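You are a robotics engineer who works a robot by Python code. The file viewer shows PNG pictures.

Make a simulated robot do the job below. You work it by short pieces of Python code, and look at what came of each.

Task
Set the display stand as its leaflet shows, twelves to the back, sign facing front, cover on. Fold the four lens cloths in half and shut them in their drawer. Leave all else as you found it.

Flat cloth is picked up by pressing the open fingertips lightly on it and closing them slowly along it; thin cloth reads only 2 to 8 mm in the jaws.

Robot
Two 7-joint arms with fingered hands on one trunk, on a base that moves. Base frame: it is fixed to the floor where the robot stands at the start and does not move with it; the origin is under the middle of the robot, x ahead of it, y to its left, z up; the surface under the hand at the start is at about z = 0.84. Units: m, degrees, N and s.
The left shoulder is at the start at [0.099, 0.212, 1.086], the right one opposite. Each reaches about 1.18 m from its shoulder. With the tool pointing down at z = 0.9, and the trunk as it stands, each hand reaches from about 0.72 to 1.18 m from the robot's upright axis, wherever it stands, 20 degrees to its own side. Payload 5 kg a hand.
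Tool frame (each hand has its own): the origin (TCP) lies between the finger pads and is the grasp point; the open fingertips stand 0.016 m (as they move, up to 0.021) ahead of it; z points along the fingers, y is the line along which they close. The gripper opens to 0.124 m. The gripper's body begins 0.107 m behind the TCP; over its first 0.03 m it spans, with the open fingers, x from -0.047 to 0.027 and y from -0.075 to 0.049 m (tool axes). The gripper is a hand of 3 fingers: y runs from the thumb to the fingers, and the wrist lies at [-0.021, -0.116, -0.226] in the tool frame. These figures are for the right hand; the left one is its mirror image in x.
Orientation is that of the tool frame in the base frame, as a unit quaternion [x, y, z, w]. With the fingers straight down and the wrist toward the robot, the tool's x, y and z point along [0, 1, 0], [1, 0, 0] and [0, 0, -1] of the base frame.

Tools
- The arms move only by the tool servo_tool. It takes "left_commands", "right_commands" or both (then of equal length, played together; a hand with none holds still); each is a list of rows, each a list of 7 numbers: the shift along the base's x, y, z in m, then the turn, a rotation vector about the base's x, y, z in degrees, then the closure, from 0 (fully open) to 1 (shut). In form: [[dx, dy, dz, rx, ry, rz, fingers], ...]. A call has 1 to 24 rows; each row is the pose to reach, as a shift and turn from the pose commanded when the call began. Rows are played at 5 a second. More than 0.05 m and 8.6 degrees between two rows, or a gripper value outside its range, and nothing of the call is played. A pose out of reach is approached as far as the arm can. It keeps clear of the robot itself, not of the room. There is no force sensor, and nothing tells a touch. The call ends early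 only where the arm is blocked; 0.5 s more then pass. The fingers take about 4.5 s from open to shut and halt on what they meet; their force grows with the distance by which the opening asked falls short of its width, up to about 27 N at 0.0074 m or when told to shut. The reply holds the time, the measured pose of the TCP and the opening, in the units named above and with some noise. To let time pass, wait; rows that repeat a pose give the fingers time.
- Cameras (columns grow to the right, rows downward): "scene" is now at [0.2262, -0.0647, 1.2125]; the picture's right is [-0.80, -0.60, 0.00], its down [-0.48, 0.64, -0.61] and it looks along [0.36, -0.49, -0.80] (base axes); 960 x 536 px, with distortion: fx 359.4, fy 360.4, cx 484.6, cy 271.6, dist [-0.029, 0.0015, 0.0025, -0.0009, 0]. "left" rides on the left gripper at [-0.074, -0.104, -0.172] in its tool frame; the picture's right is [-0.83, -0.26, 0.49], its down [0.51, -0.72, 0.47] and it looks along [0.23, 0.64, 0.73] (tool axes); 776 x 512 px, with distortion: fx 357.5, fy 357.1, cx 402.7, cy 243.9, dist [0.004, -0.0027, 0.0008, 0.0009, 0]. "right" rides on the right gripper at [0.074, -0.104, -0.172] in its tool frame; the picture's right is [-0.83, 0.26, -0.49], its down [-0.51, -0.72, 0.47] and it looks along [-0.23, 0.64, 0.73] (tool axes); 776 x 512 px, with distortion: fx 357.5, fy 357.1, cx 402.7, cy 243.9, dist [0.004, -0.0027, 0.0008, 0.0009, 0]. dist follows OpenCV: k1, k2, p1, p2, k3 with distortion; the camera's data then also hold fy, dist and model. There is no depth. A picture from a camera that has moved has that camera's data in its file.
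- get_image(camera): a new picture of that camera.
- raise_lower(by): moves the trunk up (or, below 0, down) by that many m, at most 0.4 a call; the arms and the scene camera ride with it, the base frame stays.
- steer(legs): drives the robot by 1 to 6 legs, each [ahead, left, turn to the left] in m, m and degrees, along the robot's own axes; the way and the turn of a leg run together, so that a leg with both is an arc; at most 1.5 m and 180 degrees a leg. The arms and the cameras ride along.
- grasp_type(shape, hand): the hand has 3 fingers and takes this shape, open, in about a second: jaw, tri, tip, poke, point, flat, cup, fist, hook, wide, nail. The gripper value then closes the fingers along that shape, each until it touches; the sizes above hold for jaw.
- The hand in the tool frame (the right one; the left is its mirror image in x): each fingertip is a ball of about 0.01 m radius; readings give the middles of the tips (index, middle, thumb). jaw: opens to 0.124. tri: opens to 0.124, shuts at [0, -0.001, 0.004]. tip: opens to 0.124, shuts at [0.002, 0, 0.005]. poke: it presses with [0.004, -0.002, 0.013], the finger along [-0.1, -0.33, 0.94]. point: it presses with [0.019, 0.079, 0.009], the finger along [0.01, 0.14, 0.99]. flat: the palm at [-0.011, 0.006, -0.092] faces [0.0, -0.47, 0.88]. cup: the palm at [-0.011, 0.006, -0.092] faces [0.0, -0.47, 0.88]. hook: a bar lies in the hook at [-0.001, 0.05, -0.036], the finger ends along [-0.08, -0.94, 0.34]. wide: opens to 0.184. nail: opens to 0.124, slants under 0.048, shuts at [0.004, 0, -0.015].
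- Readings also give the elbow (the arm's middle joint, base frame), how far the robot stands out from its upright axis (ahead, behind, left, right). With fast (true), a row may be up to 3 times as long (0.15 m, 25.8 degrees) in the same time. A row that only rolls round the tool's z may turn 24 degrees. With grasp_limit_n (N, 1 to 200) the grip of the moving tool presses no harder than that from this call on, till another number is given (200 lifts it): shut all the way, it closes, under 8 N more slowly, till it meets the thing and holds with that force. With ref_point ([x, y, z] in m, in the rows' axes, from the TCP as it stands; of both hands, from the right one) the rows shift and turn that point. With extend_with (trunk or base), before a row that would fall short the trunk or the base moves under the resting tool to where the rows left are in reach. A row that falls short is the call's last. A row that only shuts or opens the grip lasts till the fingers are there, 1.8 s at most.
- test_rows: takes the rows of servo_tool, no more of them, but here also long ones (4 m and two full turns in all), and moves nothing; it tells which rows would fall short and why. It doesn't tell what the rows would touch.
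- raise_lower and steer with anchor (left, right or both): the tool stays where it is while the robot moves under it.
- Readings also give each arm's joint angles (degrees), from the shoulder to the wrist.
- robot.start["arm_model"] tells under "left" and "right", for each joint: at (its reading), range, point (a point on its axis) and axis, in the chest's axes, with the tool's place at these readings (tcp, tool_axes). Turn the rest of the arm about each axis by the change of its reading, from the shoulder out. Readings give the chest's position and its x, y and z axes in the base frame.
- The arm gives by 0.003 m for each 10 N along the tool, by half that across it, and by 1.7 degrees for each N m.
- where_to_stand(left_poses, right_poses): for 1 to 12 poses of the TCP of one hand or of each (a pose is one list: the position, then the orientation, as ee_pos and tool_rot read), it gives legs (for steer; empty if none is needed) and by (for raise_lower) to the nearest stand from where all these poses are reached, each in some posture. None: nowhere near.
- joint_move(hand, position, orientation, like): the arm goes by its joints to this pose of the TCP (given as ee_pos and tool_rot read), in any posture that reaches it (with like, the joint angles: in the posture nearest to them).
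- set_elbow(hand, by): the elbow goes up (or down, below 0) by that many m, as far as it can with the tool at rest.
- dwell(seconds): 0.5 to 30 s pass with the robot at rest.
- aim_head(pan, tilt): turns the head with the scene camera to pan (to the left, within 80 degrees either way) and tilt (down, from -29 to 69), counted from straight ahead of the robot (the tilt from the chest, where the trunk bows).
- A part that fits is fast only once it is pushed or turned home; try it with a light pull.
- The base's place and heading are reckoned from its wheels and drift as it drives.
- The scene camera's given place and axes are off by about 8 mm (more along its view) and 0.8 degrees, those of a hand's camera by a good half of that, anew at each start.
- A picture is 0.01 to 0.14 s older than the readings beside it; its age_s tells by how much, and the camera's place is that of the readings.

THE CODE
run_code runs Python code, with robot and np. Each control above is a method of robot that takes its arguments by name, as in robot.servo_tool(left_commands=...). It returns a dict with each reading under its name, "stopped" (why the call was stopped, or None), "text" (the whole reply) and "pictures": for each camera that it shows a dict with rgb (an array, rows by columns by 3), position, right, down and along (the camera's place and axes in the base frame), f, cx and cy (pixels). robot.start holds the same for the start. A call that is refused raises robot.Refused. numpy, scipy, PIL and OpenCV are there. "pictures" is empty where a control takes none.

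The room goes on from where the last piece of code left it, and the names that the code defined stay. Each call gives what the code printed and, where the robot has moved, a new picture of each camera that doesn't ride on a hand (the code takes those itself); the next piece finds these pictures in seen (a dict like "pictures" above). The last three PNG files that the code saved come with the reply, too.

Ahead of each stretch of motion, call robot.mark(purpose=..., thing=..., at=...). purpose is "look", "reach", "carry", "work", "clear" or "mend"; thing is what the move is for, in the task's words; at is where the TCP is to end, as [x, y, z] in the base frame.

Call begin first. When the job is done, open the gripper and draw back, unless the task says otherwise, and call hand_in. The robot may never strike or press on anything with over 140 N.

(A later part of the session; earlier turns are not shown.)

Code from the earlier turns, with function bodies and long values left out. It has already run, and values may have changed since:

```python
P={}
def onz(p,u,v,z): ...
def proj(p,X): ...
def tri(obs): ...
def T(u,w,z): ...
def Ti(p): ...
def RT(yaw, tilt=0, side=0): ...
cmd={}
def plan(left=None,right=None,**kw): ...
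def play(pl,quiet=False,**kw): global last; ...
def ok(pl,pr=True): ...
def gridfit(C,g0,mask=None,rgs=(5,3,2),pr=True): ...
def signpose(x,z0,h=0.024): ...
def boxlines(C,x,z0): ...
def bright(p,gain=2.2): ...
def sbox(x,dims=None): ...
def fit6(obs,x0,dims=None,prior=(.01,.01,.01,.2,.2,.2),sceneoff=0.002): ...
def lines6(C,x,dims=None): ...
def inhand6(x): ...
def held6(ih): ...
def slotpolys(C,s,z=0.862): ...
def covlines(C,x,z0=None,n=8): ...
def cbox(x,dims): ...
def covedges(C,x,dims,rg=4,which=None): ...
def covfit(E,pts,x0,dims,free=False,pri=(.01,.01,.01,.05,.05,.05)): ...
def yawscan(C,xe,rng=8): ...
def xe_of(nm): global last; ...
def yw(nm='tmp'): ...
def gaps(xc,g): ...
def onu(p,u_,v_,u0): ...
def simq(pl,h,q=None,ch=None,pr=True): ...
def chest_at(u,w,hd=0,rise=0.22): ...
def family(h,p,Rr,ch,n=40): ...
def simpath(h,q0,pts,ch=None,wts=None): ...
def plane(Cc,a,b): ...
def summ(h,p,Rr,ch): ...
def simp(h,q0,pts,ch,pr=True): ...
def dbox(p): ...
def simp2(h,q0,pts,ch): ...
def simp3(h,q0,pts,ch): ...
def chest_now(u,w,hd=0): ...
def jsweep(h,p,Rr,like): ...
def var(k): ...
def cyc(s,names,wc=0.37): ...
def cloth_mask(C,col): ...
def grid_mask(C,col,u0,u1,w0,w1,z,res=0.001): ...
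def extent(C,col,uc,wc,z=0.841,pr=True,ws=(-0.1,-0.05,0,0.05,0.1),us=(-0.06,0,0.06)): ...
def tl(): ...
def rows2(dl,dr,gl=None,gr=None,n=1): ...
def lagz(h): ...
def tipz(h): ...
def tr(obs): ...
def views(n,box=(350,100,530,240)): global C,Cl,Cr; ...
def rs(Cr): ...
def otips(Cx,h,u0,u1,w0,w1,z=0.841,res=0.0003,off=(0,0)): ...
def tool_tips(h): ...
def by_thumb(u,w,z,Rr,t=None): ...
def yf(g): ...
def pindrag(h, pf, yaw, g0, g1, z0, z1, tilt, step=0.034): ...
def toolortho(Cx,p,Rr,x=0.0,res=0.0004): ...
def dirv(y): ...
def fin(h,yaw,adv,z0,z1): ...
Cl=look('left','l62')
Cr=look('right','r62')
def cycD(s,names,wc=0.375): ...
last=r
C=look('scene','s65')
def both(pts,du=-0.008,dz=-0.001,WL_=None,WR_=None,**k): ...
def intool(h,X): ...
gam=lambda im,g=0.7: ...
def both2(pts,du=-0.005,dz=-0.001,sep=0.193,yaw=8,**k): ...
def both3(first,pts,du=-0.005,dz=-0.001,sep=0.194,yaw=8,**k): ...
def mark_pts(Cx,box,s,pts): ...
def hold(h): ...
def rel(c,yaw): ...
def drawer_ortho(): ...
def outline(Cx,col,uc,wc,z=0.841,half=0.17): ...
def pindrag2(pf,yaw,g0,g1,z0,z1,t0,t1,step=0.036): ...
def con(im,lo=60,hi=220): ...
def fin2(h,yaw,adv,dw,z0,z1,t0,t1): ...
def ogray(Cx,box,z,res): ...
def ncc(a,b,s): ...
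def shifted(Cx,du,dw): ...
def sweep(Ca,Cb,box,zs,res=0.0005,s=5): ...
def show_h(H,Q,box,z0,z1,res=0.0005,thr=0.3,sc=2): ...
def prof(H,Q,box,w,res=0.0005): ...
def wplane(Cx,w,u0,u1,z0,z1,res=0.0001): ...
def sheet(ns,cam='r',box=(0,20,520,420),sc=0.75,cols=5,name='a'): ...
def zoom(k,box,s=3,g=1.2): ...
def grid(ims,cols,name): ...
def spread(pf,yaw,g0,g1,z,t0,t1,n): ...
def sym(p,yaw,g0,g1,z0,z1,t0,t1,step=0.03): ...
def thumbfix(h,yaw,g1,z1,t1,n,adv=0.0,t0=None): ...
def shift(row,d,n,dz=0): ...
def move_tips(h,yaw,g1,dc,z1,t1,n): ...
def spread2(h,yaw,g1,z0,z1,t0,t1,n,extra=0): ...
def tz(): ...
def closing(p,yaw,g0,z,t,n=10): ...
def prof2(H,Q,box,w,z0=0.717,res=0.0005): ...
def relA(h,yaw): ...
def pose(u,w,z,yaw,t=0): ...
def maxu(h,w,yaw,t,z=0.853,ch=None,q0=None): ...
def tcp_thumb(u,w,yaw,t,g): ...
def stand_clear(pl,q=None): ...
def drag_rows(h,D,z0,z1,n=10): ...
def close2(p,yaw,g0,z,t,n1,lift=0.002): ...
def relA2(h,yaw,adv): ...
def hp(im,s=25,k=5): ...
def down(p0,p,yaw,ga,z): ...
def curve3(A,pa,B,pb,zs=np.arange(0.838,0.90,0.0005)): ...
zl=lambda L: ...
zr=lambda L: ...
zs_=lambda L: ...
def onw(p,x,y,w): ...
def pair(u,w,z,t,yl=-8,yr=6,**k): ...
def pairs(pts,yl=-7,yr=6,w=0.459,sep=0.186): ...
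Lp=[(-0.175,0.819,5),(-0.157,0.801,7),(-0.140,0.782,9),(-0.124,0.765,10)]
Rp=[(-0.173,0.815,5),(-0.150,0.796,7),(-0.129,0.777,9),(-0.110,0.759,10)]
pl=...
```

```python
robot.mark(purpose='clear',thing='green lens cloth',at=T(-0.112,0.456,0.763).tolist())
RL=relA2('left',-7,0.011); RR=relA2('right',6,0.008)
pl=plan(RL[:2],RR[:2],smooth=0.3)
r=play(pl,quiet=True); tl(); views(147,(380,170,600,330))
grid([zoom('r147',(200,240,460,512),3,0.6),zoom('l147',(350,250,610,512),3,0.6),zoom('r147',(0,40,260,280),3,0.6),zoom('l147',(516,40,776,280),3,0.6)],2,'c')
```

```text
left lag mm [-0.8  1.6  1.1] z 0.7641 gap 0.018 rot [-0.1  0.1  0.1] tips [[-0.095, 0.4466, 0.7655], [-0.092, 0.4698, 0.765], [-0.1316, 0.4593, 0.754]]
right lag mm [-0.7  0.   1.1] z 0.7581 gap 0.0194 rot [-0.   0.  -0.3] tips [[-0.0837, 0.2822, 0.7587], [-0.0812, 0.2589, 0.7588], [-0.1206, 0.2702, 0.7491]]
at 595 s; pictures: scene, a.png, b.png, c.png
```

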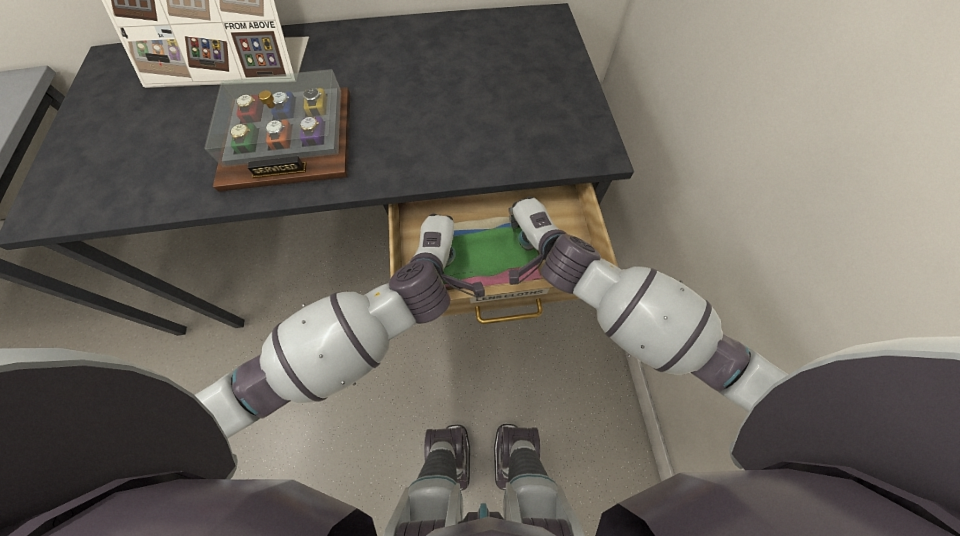

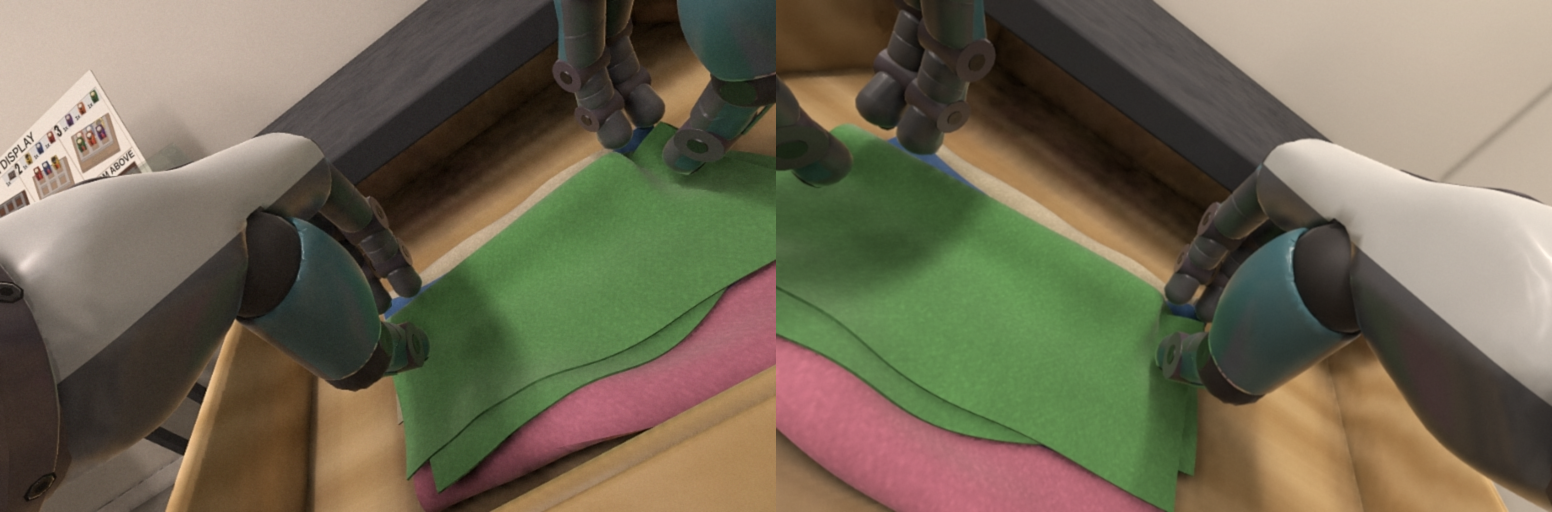

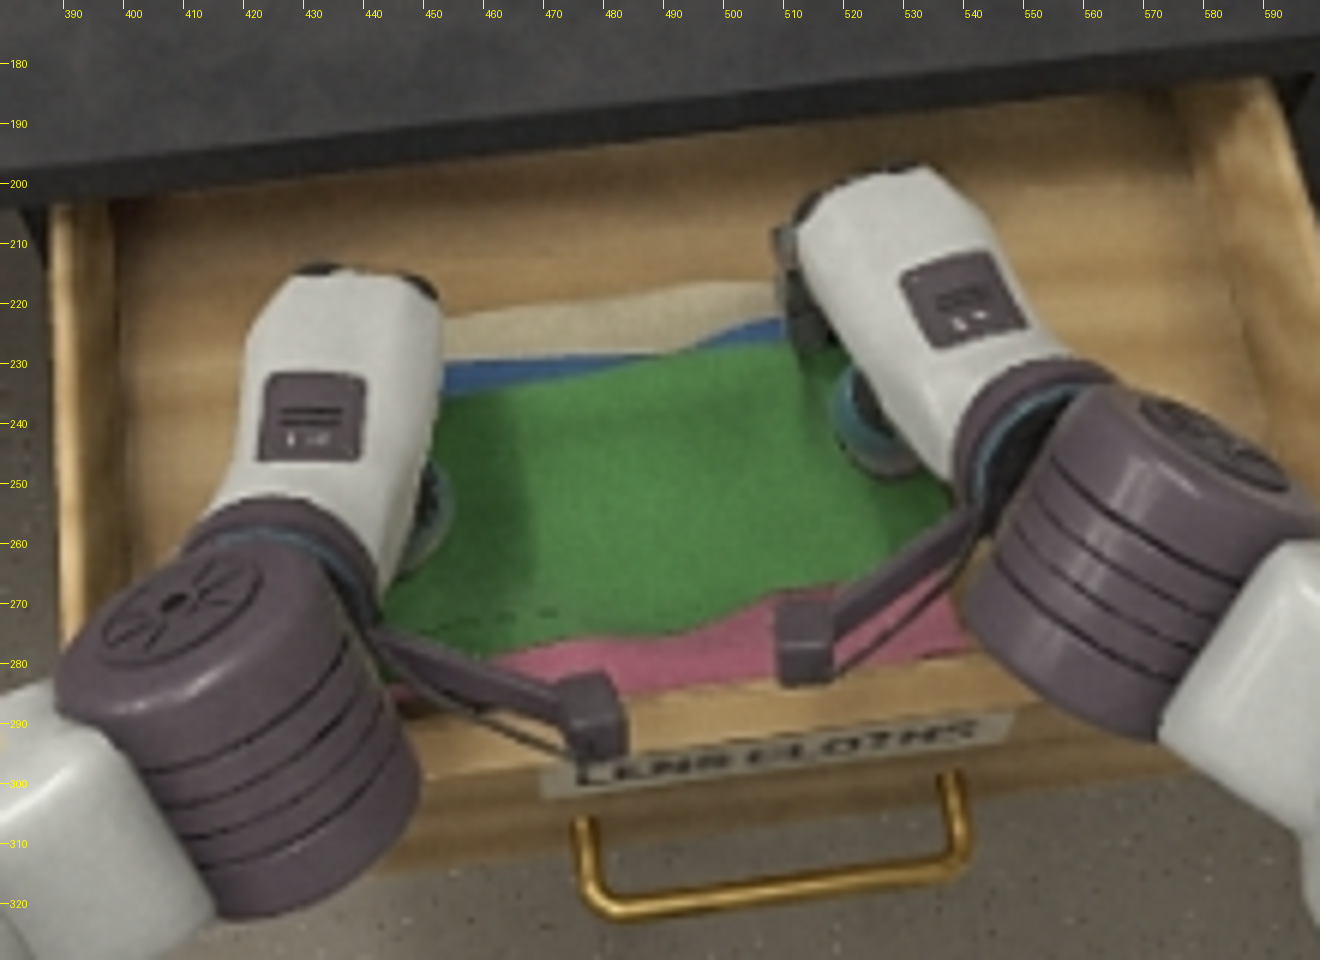

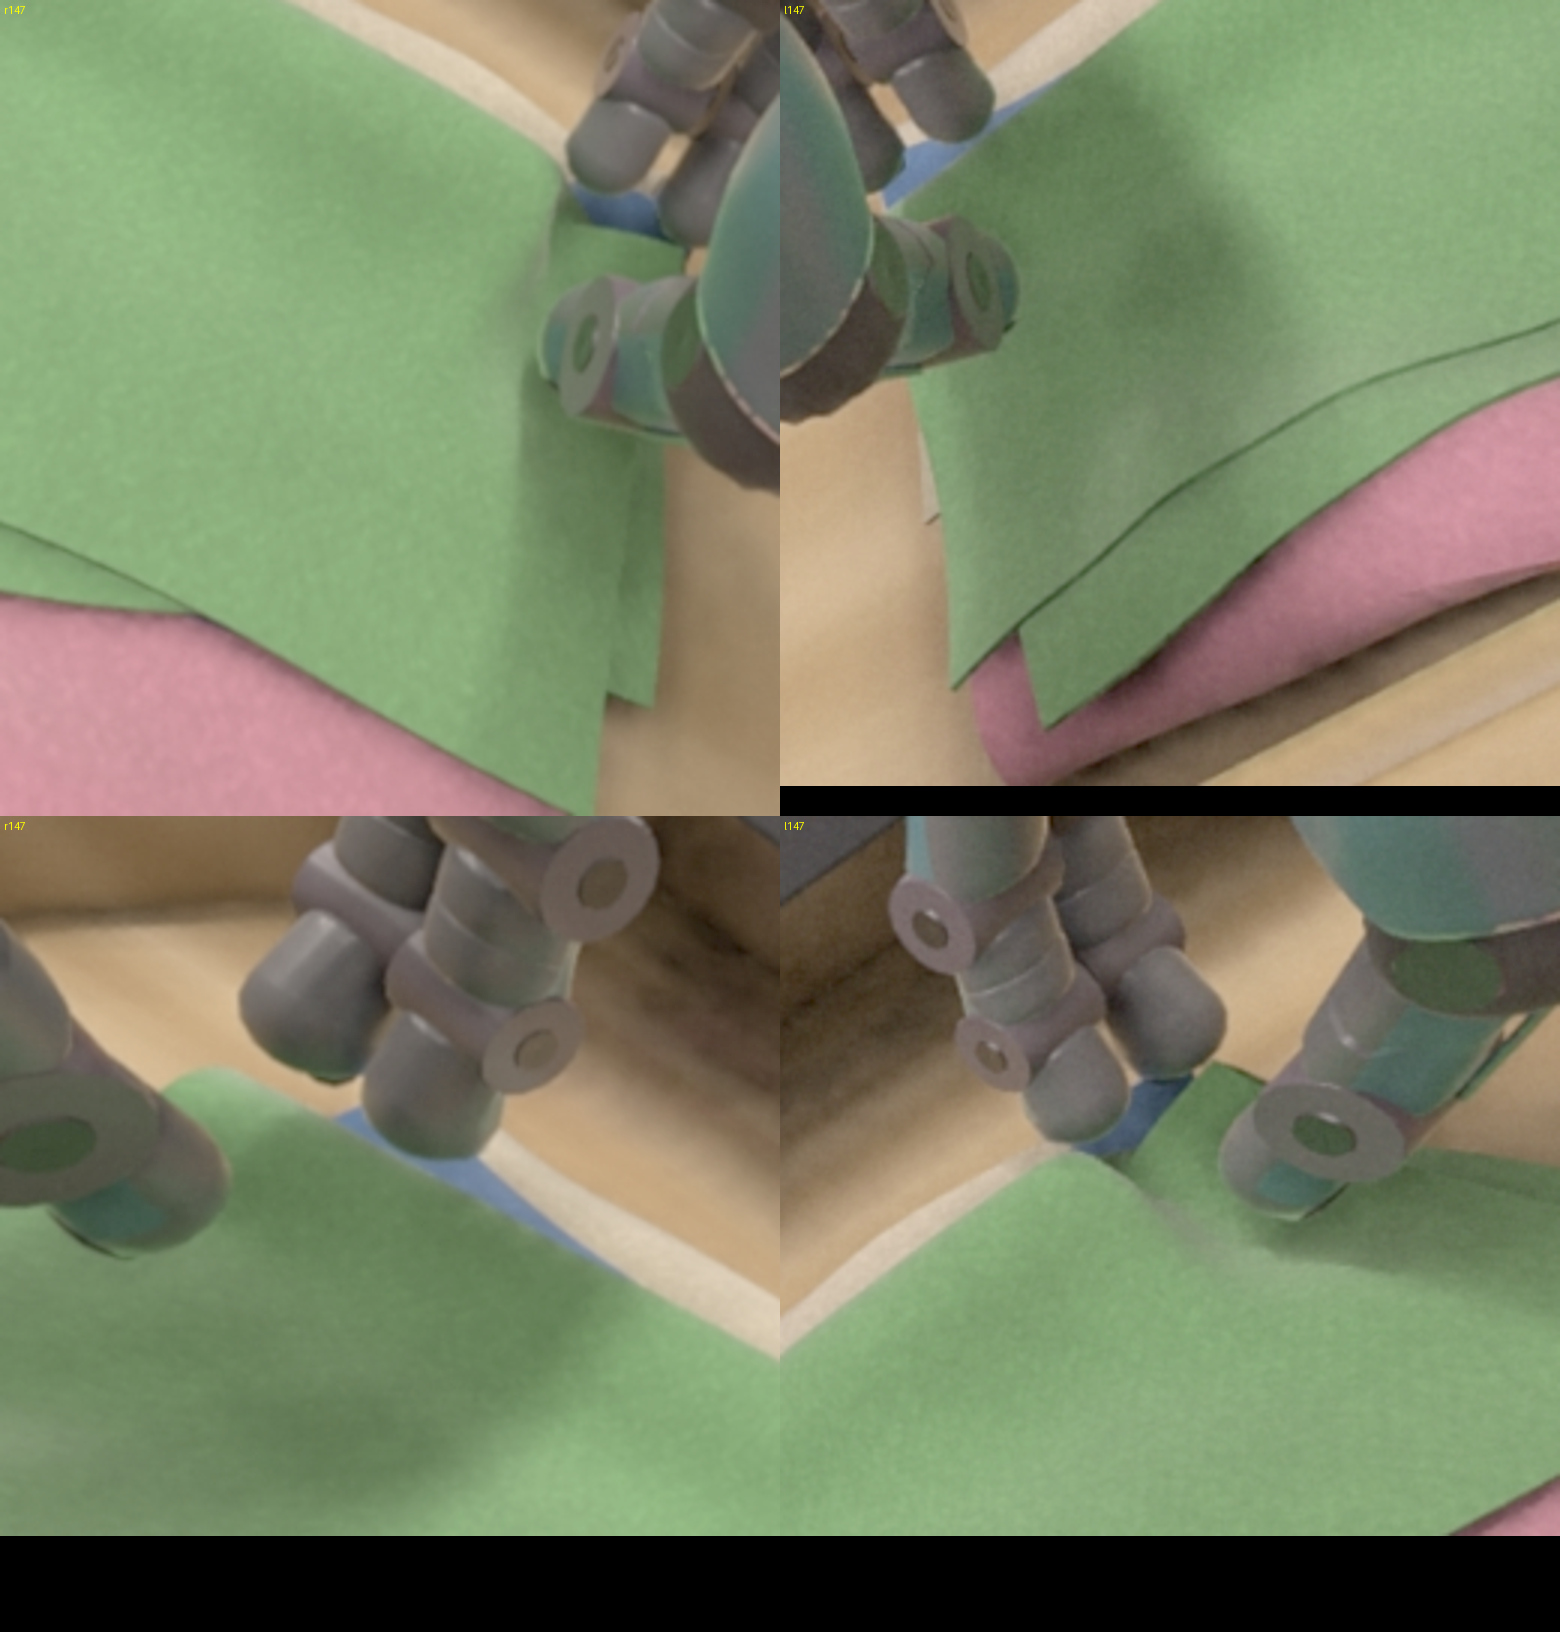

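```python
print(last['text'][-700:])
for h,ws,yaws in (('right',(0.30,0.27),(6,20,35)),('left',(0.37,),(-7,-25,-45))):
    for w in ws:
        for yaw in yaws:
            for t in (10,25,37):
                p=T(-0.345,w,0.74); Rr=RT(yaw,t)
                c=Ti(cmd[h][0])
                pl={h:[(T(c[0],c[1],0.86),RT(yaw/2,15),1.0),(T(-0.25,(c[1]+w)/2,0.86),RT(yaw,t),1.0),(T(-0.345,w,0.84),Rr,1.0),(p,Rr,1.0)]}
                o=simq(pl,h,pr=False)
                print(h,w,yaw,t,o[-1][0].round(),o[-1][1].round(2),round(max(e[2] for e in o),4),ok(pl,pr=False))
```

```text
l_rot: [0.763, 0.628, 0.099, 0.121]
right_finger_gap: 0.0194
right_shape: jaw
right_fingertips: [[0.0087, 0.0191, 0.0056], [-0.0147, 0.0193, 0.0055], [0.0005, -0.0199, 0.003]]
right_joint angles: [13.6, 38.6, -47.8, 113.3, -13.1, -47.3, 55.7]
right_elbow: [-0.292, -0.6282, 0.9901]
left joints allow a turn about the tool's z of: [110.0, -90.0]
right joints allow a turn about the tool's z of: [80.0, -90.0]
trunk travel left (down, up): [-0.56, 0.003]
robot x, y, heading: [-0.1505, -0.1537, -25.0]
stands out: [0.6, 0.26, 0.56, 0.58]
chest position: [-0.1625, -0.1483, 1.3785]
chest axes: [[0.8989, -0.4174, -0.1333], [0.4212, 0.907, -0.0001], [0.1209, -0.0561, 0.9911]]
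head pan, tilt: [0.0, 65.9]
right 0.3 6 10 [ -7.  47. -53. 130. -29. -56.  65.] [-0.75 -0.09  1.03] 0.0002 True
right 0.3 6 25 [-18.  44. -47. 125. -57. -43.  81.] [-0.81 -0.06  1.04] 0.0001 True
right 0.3 6 37 [-24.  39. -41. 119. -86. -37. 102.] [-0.86 -0.03  1.04] 0.0001 True
right 0.3 20 10 [ -3.  52. -55. 129. -20. -45.  56.] [-0.73 -0.12  1.06] 0.0002 True
right 0.3 20 25 [-19.  47. -41. 124. -49. -27.  71.] [-0.82 -0.08  1.06] 0.0002 True
right 0.3 20 37 [-38.  14.  -8. 119. -77.  13.  77.] [-0.96  0.16  1.03] 0.0002 True
right 0.3 35 10 [  4.  57. -59. 128.  -8. -34.  43.] [-0.69 -0.15  1.09] 0.0003 True
right 0.3 35 25 [-16.  52. -40. 123. -29. -13.  52.] [-0.79 -0.11  1.08] 0.0001 True
right 0.3 35 37 [-29.  38. -22. 117. -37.   9.  50.] [-0.88 -0.02  1.05] 0.0001 True
right 0.27 6 10 [ -8.  51. -50. 130. -28. -53.  67.] [-0.75 -0.11  1.06] 0.0002 True
right 0.27 6 25 [-19.  47. -44. 125. -57. -41.  84.] [-0.82 -0.08  1.06] 0.0001 True
right 0.27 6 37 [-26.  41. -37. 119. -87. -35. 106.] [-0.86 -0.04  1.05] 0.0001 True
right 0.27 20 10 [ -4.  56. -52. 129. -20. -42.  57.] [-0.73 -0.14  1.09] 0.0002 True
right 0.27 20 25 [-22.  49. -36. 124. -50. -24.  74.] [-0.82 -0.09  1.07] 0.0002 True
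right 0.27 20 37 [-38.  16.  -5. 118. -73.  15.  76.] [-0.96  0.14  1.03] 0.0002 True
right 0.27 35 10 [  3.  61. -57. 127.  -7. -30.  44.] [-0.7  -0.17  1.11] 0.0002 True
right 0.27 35 25 [-18.  54. -36. 122. -29.  -9.  53.] [-0.79 -0.12  1.09] 0.0002 True
right 0.27 35 37 [-30.  40. -19. 116. -35.  12.  49.] [-0.88 -0.04  1.06] 0.0002 True
left 0.37 -7 10 [  2.  28. -68. 123. -40. -81.  74.] [-0.58  0.84  0.94] 0.0003 True
left 0.37 -7 25 [ -2.  28. -70. 118. -62. -75.  83.] [-0.61  0.85  0.94] 0.0003 True
left 0.37 -7 37 [ -5.  27. -71. 112. -78. -73.  93.] [-0.63  0.85  0.94] 0.0003 True
left 0.37 -25 10 [  4.  34. -68. 125. -32. -67.  63.] [-0.55  0.89  0.96] 0.0003 True
left 0.37 -25 25 [ -3.  35. -66. 121. -56. -56.  76.] [-0.61  0.9   0.97] 0.0 True
left 0.37 -25 37 [ -8.  34. -64. 116. -79. -50.  91.] [-0.64  0.9   0.97] 0.0001 True
left 0.37 -45 10 [ 10.  41. -70. 126. -18. -53.  49.] [-0.51  0.93  0.99] 0.0002 True
left 0.37 -45 25 [ -3.  41. -61. 122. -43. -34.  61.] [-0.59  0.94  1.  ] 0.0001 True
left 0.37 -45 37 [-18.  33. -44. 117. -77. -15.  85.] [-0.7   0.91  0.99] 0.0003 True
at 595 s; pictures: scene
```

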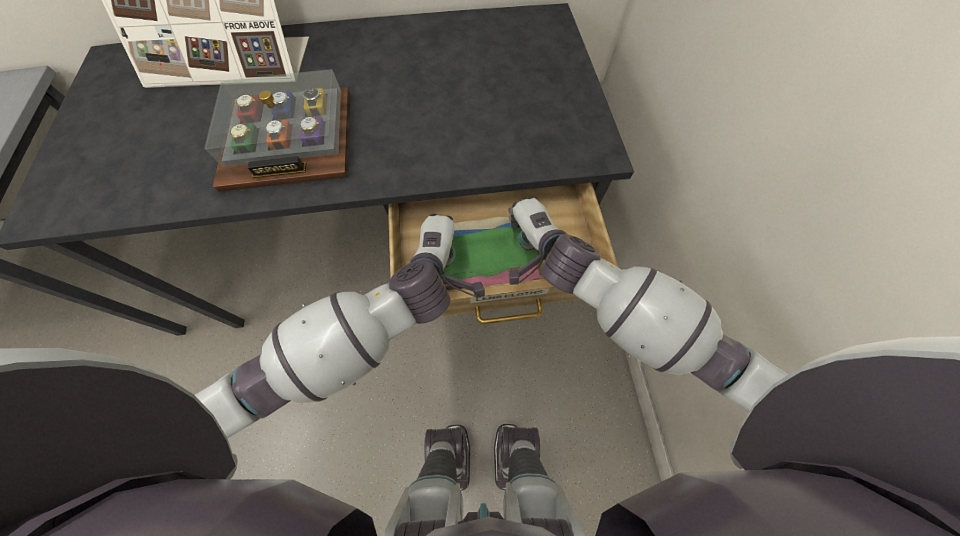

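```python
Lw=[dict(p=T(-0.118,0.456,0.797),R=RT(-7,18),g=0.85,n=2.5),dict(p=T(-0.135,0.475,0.855),R=RT(-7,16),g=0.8,n=2),dict(p=T(-0.19,0.56,0.885),R=RT(-8,14),g=0.45,v=0.03),dict(p=T(-0.25,0.66,0.885),R=RT(-10,12),g=0.0,v=0.02)]
Rw=[dict(p=T(-0.107,0.2715,0.791),R=RT(6,18),g=0.85,n=2.5),dict(p=T(-0.125,0.278,0.848),R=RT(6,20),g=0.88,n=2),dict(p=T(-0.23,0.298,0.86),R=RT(5,24),g=0.95,v=0.04),dict(p=T(-0.345,0.312,0.848),R=RT(4,28),g=1.0,v=0.04),dict(p=T(-0.372,0.313,0.795),R=RT(3,30),v=0.035),dict(p=T(-0.370,0.313,0.742),v=0.03),dict(p=T(-0.358,0.313,0.728),v=0.015)]
pl=plan(Lw,Rw,smooth=0.5); print(len(pl['left']),ok(pl))
for a,b in zip(pl['left'],pl['right']): print(Ti(a[0]),round(a[2],2),Ti(b[0]),round(b[2],2))
o=simq(pl,'right'); print(min(e[1][1] for e in o)); o=simq(pl,'left'); print(max(e[0][3] for e in o), min(stand_clear(pl)[0]))
```

```text
TEST: left hand would fall short: row 14, 15, 16 (row 14: joint 4 at its end (1 is at the shoulder); short by 0.019 m and 0.0 degrees; no clear posture reaches the last pose from here; it does with the base -0.071 m ahead and 0.071 to the left; it does with the tool turned by [-7.0, -13.0, 0.0] degrees about the base axes; with extend_with the robot looks for a place from which the rows are in reach)
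16 False
[-0.1139  0.456   0.7689] 0.85 [-0.103   0.2715  0.7637] 0.85
[-0.1157  0.456   0.7815] 0.85 [-0.105   0.2715  0.7772] 0.85
[-0.1177  0.4561  0.7944] 0.85 [-0.1075  0.2717  0.7918] 0.85
[-0.1242  0.4629  0.818 ] 0.83 [-0.1158  0.2747  0.8188] 0.86
[-0.1321  0.4718  0.845 ] 0.81 [-0.1267  0.2782  0.8455] 0.88
[-0.1441  0.4891  0.86  ] 0.74 [-0.1624  0.2851  0.8523] 0.9
[-0.1585  0.5114  0.8678] 0.65 [-0.2011  0.2925  0.8567] 0.93
[-0.173   0.5337  0.8757] 0.56 [-0.2397  0.2992  0.8589] 0.95
[-0.1873  0.5558  0.8834] 0.47 [-0.2785  0.3039  0.8549] 0.97
[-0.1978  0.573   0.885 ] 0.39 [-0.3172  0.3086  0.8509] 0.99
[-0.2074  0.589   0.885 ] 0.32 [-0.3493  0.3121  0.8391] 1.0
[-0.2169  0.6049  0.885 ] 0.25 [-0.3652  0.3127  0.8083] 1.0
[-0.2265  0.6208  0.885 ] 0.18 [-0.3714  0.313   0.7783] 1.0
[-0.236   0.6367  0.885 ] 0.1 [-0.3702  0.313   0.7492] 1.0
[-0.2456  0.6526  0.885 ] 0.03 [-0.3627  0.313   0.7335] 1.0
[-0.25   0.66   0.885] 0.0 [-0.358  0.313  0.728] 1.0
   [ 14.  39. -48. 114. -12. -48.  55.] [-0.61 -0.06  0.99] 0.0002
   [ 14.  40. -48. 118. -11. -50.  55.] [-0.61 -0.07  1.  ] 0.0
   [ 13.  42. -47. 126. -11. -55.  55.] [-0.62 -0.08  1.01] 0.0
   [  3.  44. -46. 133. -23. -56.  59.] [-0.68 -0.08  1.01] 0.0001
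   [ -8.  45. -47. 137. -38. -54.  65.] [-0.76 -0.08  1.03] 0.0002
   [-20.  46. -47. 137. -56. -51.  75.] [-0.82 -0.07  1.05] 0.0002
   [-23.  43. -47. 128. -69. -47.  86.] [-0.85 -0.05  1.05] 0.0001
   [-21.  41. -47. 122. -72. -45.  91.] [-0.84 -0.04  1.03] 0.0
   [-21.  40. -47. 121. -72. -44.  91.] [-0.84 -0.03  1.03] 0.0001
-0.0807
   [ 13.  36. -53. 118. -25. -65.  70.] [-0.49  0.9   0.97] 0.0001
   [ 13.  36. -52. 121. -24. -68.  69.] [-0.48  0.9   0.98] 0.0
   [ 13.  39. -51. 129. -19. -74.  65.] [-0.48  0.92  0.99] 0.0
   [ 11.  46. -49. 135. -16. -74.  66.] [-0.49  0.96  1.02] 0.0
   [  6.  54. -46. 140. -14. -73.  69.] [-0.51  1.01  1.07] 0.0001
   [  2.  60. -44. 143. -14. -69.  73.] [-0.52  1.05  1.12] 0.0001
   [ -2.  67. -43. 143. -16. -65.  79.] [-0.53  1.08  1.17] 0.0068
   [ -5.  75. -45. 143. -20. -60.  87.] [-0.52  1.1   1.23] 0.0132
   [ -5.  77. -46. 143. -21. -59.  90.] [-0.52  1.11  1.24] 0.0141
143.0 0.324
at 595 s; pictures: scene
```

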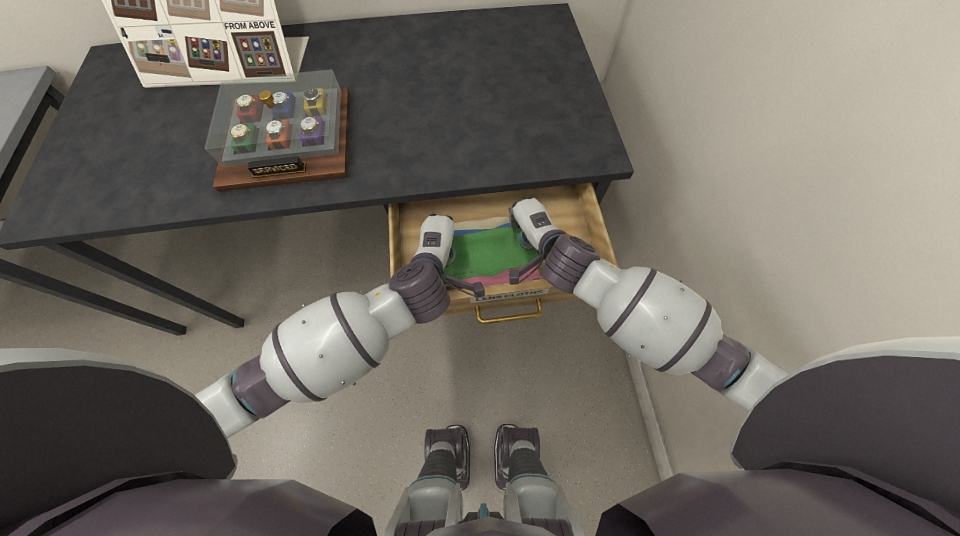

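```python
Lw=[dict(p=T(-0.118,0.456,0.797),R=RT(-7,18),g=0.85,n=2.5),dict(p=T(-0.130,0.47,0.852),R=RT(-7,18),g=0.8,n=2),dict(p=T(-0.15,0.51,0.872),R=RT(-8,20),g=0.42,n=5),dict(p=T(-0.165,0.55,0.878),R=RT(-9,22),g=0.0,n=6)]
pl=plan(Lw,Rw,smooth=0.5); good=ok(pl); o=simq(pl,'left',pr=False); print(good,max(e[0][3] for e in o), min(stand_clear(pl)[0]))
if good and max(e[0][3] for e in o)<141:
    robot.mark(purpose='reach',thing='drawer',at=T(-0.358,0.313,0.728).tolist())
    r=play(pl,quiet=True); tl(); views(148,(380,170,640,360))
```

```text
True 137.08163011534958 0.324
left lag mm [-0.6  1.3  1. ] z 0.879 gap 0.0817 rot [-0.3  0.1  0.2] tips [[-0.1178, 0.5362, 0.8942], [-0.1133, 0.5595, 0.8935], [-0.2117, 0.5581, 0.8561]]
right lag mm [-0.4  0.   1.4] z 0.7294 gap 0.0 rot [-0.2  0.  -0.3] tips [[-0.3502, 0.3212, 0.7289], [-0.3521, 0.2969, 0.729], [-0.3612, 0.3129, 0.7239]]
at 599 s; pictures: scene, a.png, b.png
```

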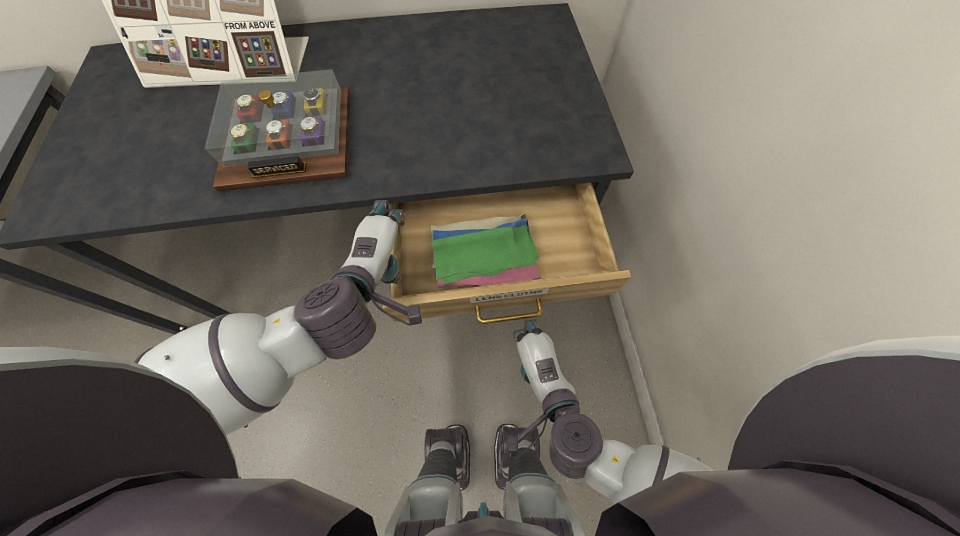

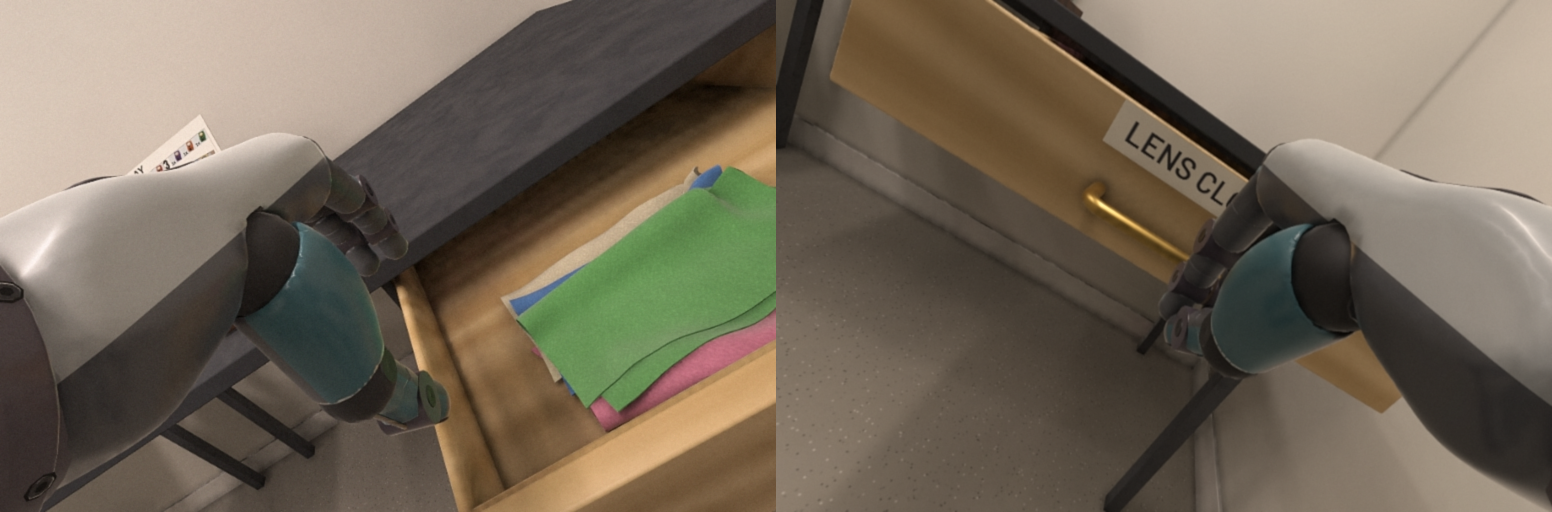

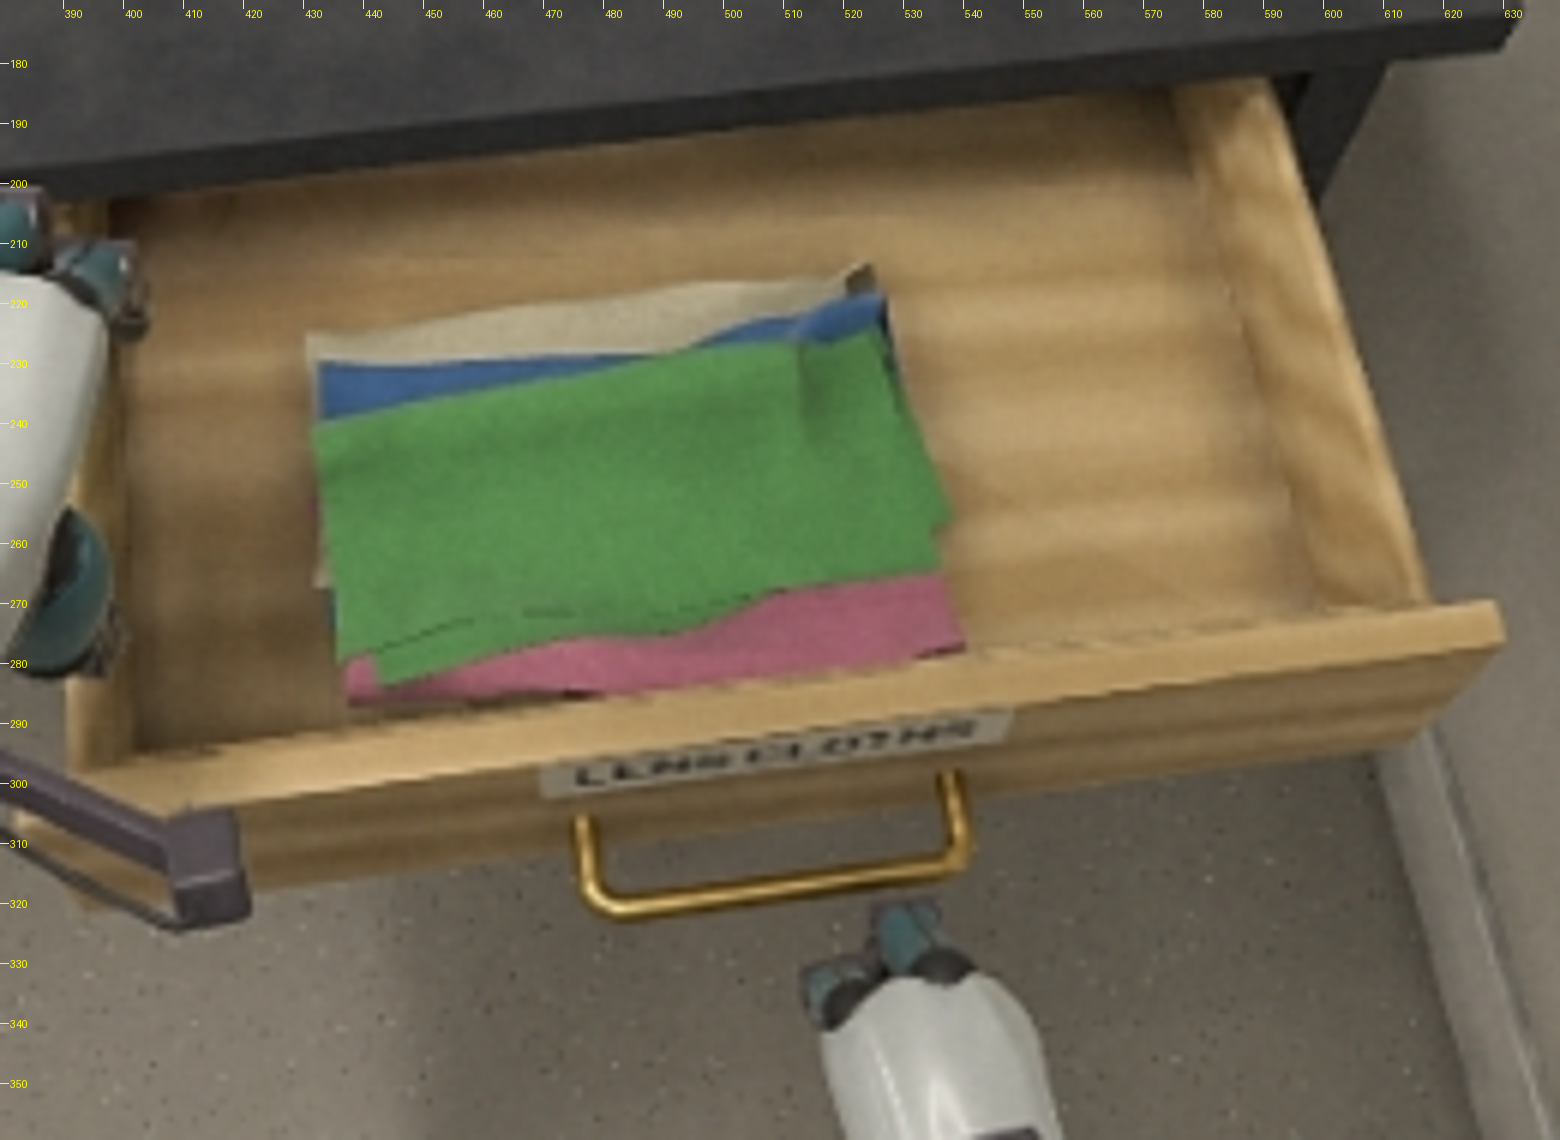

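```python
X,e=tri([(C,480.5,319.8),(rs(Cr),316,198)]);print('bar left corner',Ti(X),e)
X,e=tri([(C,476.5,305.5),(rs(Cr),319,189)]);print('post left foot',Ti(X),e)
print('bar right corner',Ti(onz(C,538.5,312.5,0.747)), 'left',Ti(onz(C,480.5,319.8,0.747)))
for nm,px in (('panel top outer right',(630,277)),('panel top outer mid',(500,294))): print(nm,Ti(onz(C,*px,0.808)))
print('table edge',Ti(onz(C,500,185.3,0.84)),Ti(onz(C,500,192,0.815)))
zoom('r148',(260,120,520,400),4,0.6).save('a.png')
print([k for k in P.keys() if k.startswith('s')][:80])
```

```text
bar left corner [-0.2991  0.4032  0.7451] [[-0.9, 0.2], [2.9, 1.4]]
post left foot [-0.2636  0.4073  0.7402] [[-1.0, 0.3], [2.8, 1.4]]
bar right corner [-0.3021  0.2714  0.747 ] left [-0.2994  0.4012  0.747 ]
panel top outer right [-0.2714  0.0723  0.808 ]
panel top outer mid [-0.2682  0.3552  0.808 ]
table edge [-0.0186  0.3141  0.84  ] [-0.0191  0.3131  0.815 ]
['s0', 's1', 's2', 's3', 's4', 's5', 's6', 's7', 's8', 's9', 's10', 's11', 's12', 's13', 's14', 's15', 's16', 's17', 's18', 's19', 's21', 's22', 's26', 's27', 's28', 's29', 's30', 's34', 's35', 's36', 's41', 's42', 's43', 's44', 's45', 's46', 's47', 's51', 's52', 's53', 's54', 's55', 's56', 's57', 's58', 's59', 's60', 's63', 's64', 's65', 's66', 's67', 's68', 's69', 's70', 's71', 's72', 's73', 's74', 's75', 's76', 's77', 's78', 's79', 's80', 's81', 's82', 's83', 's84', 's85', 's86', 's87', 's88', 's89', 's90', 's91', 's92', 's93', 's94', 's95']
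at 599 s; pictures: a.png
```

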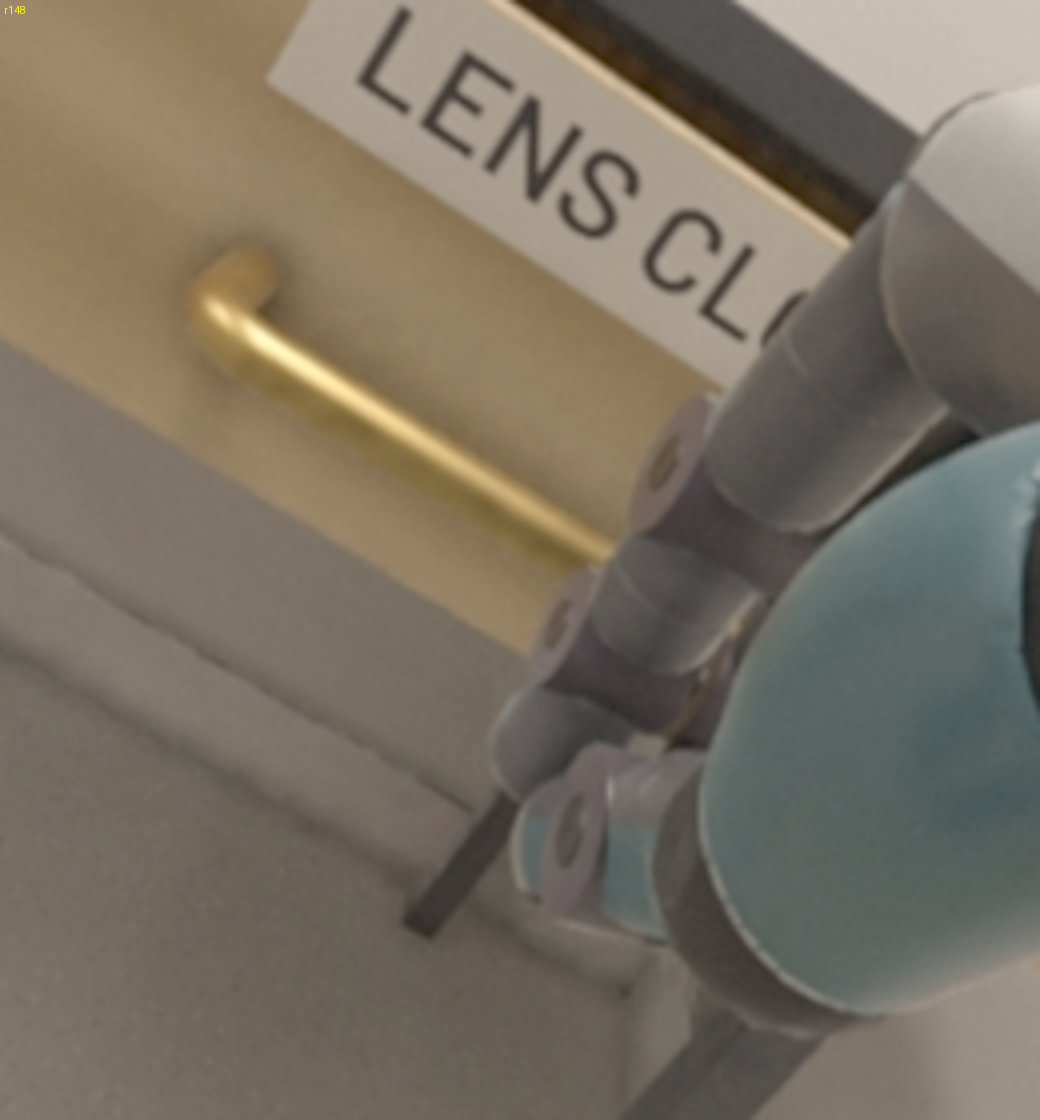

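```python
Rw=[dict(p=T(-0.338,0.327,0.727),R=RT(2,30),v=0.012),dict(p=T(-0.32,0.327,0.727),v=0.012),dict(p=T(-0.135,0.327,0.727),v=0.022),dict(p=T(-0.102,0.327,0.727),v=0.011)]
pl=plan(None,Rw,smooth=0.6); good=ok(pl); o=simq(pl,'right',pr=False); print(good,len(pl['right']),min(e[1][1] for e in o))
if good:
    robot.mark(purpose='work',thing='drawer',at=T(-0.084,0.327,0.727).tolist())
    r=play(pl,quiet=True); tl(); views(149,(380,150,640,300))
```

```text
True 17 -0.0325
left lag mm [-0.9  1.4  0.9] z 0.8789 gap 0.1202 rot [-0.2  0.1  0.2] tips [[-0.1007, 0.5319, 0.9014], [-0.0966, 0.5564, 0.9008], [-0.2312, 0.5609, 0.8505]]
right lag mm [-1.2 -0.3  1.7] z 0.7287 gap 0.0 rot [ 0.1 -0.3 -0.1] tips [[-0.095, 0.3348, 0.7282], [-0.0997, 0.3122, 0.7267], [-0.107, 0.3263, 0.7234]]
at 603 s; pictures: scene, a.png, b.png
```

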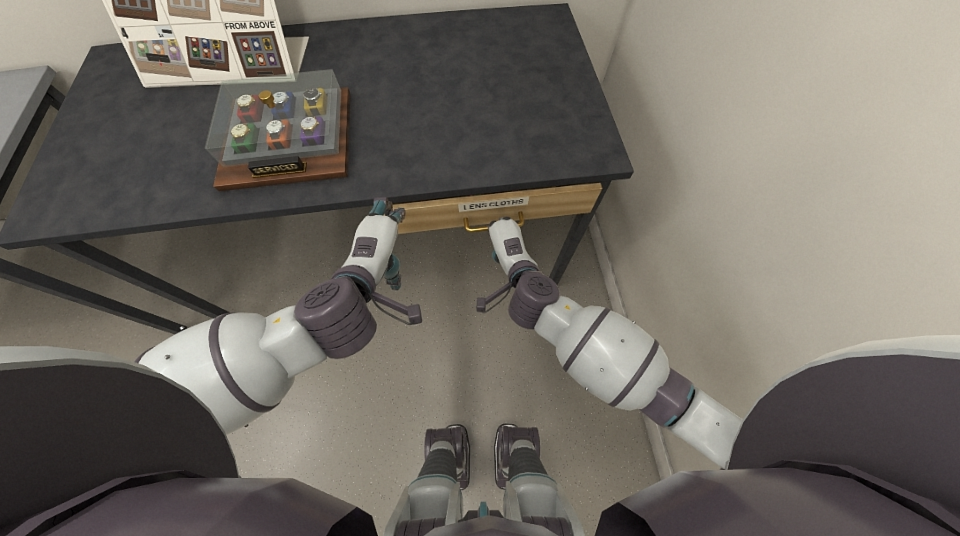

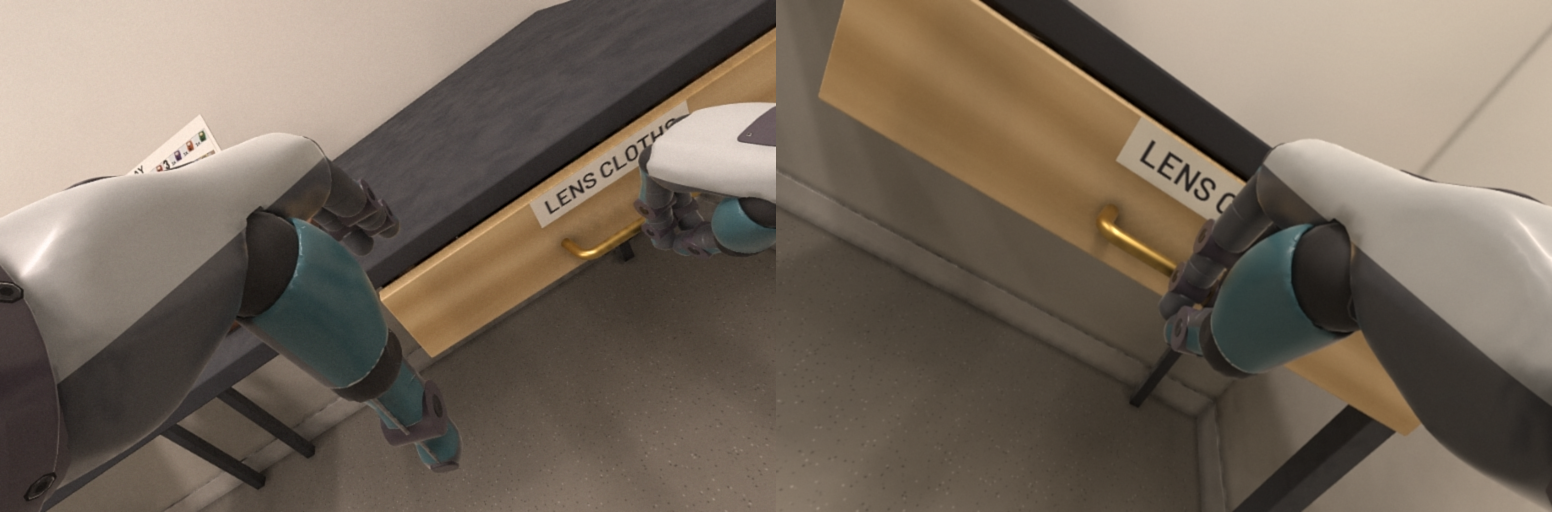

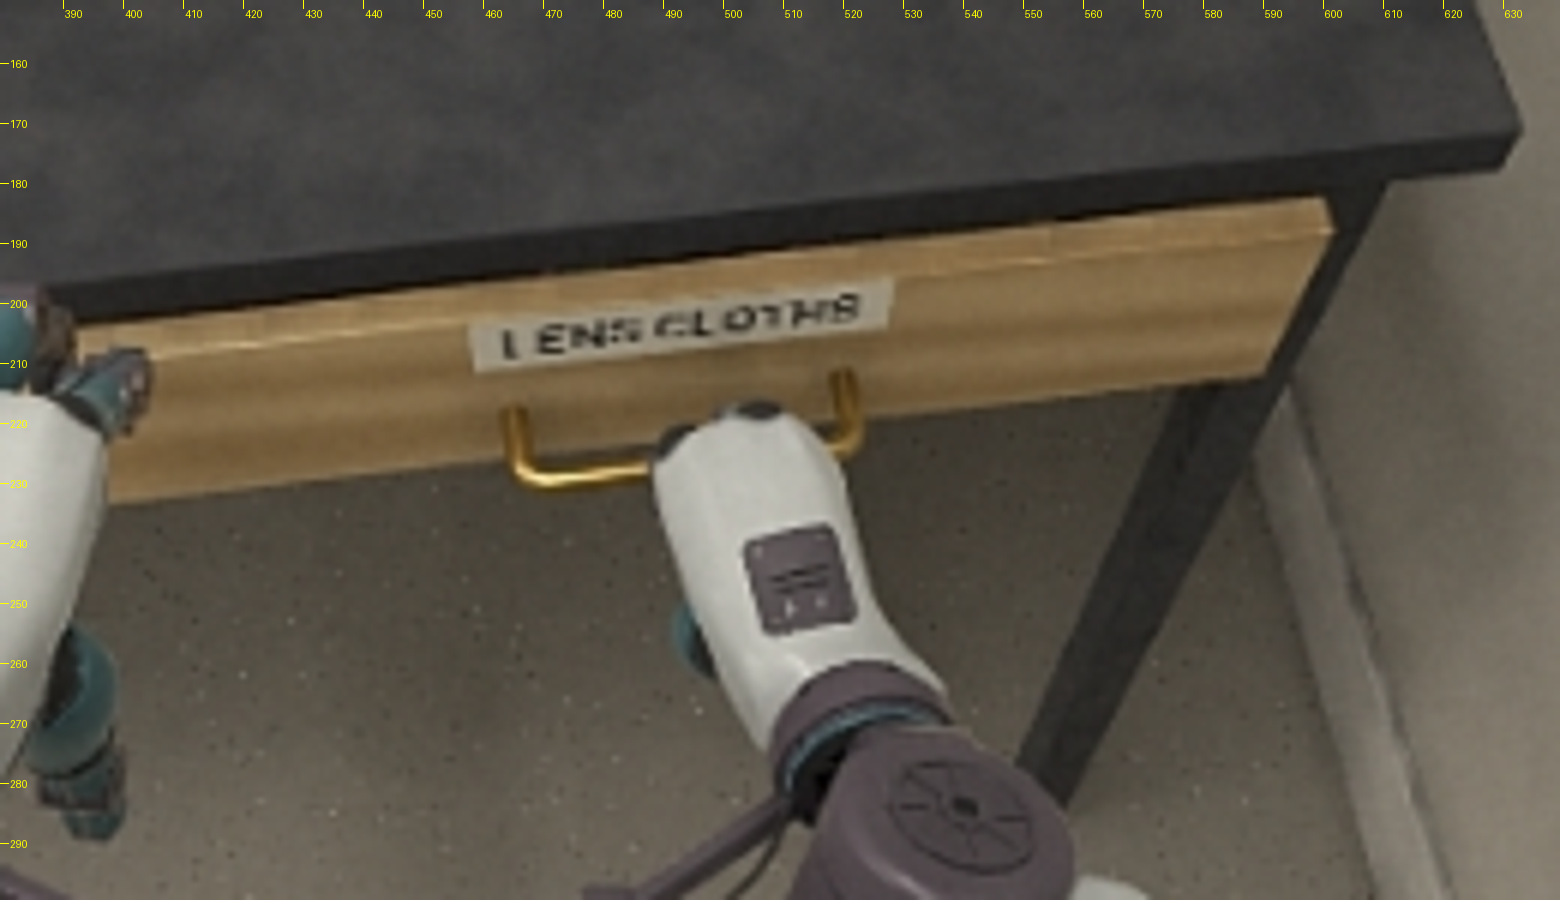

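```python
print('panel top outer',Ti(onz(C,601.5,187.7,0.808)),Ti(onz(C,528,195.5,0.808)),'bar',Ti(onz(C,475,228.5,0.747)))
ims=[]
for k in list(P.keys()):
    if k[0]=='s' and k[1:].isdigit() and int(k[1:])<=72:
        px=proj(P[k],T(-0.05,0.337,0.76))[0]; d=(T(-0.05,0.337,0.76)-np.array(P[k]['position']))@np.array(P[k]['along'])
        if d>0 and 80<px[0]<880 and 50<px[1]<490:
            x,y=int(px[0]),int(px[1]); ims.append(zoom(k,(x-80,y-50,x+80,y+50),2,0.8))
print(len(ims)); grid(ims[:48],6,'a')
```

```text
panel top outer [-0.0367  0.067   0.808 ] [-0.0339  0.2478  0.808 ] bar [-0.0692  0.381   0.747 ]
41
at 603 s; pictures: a.png
```

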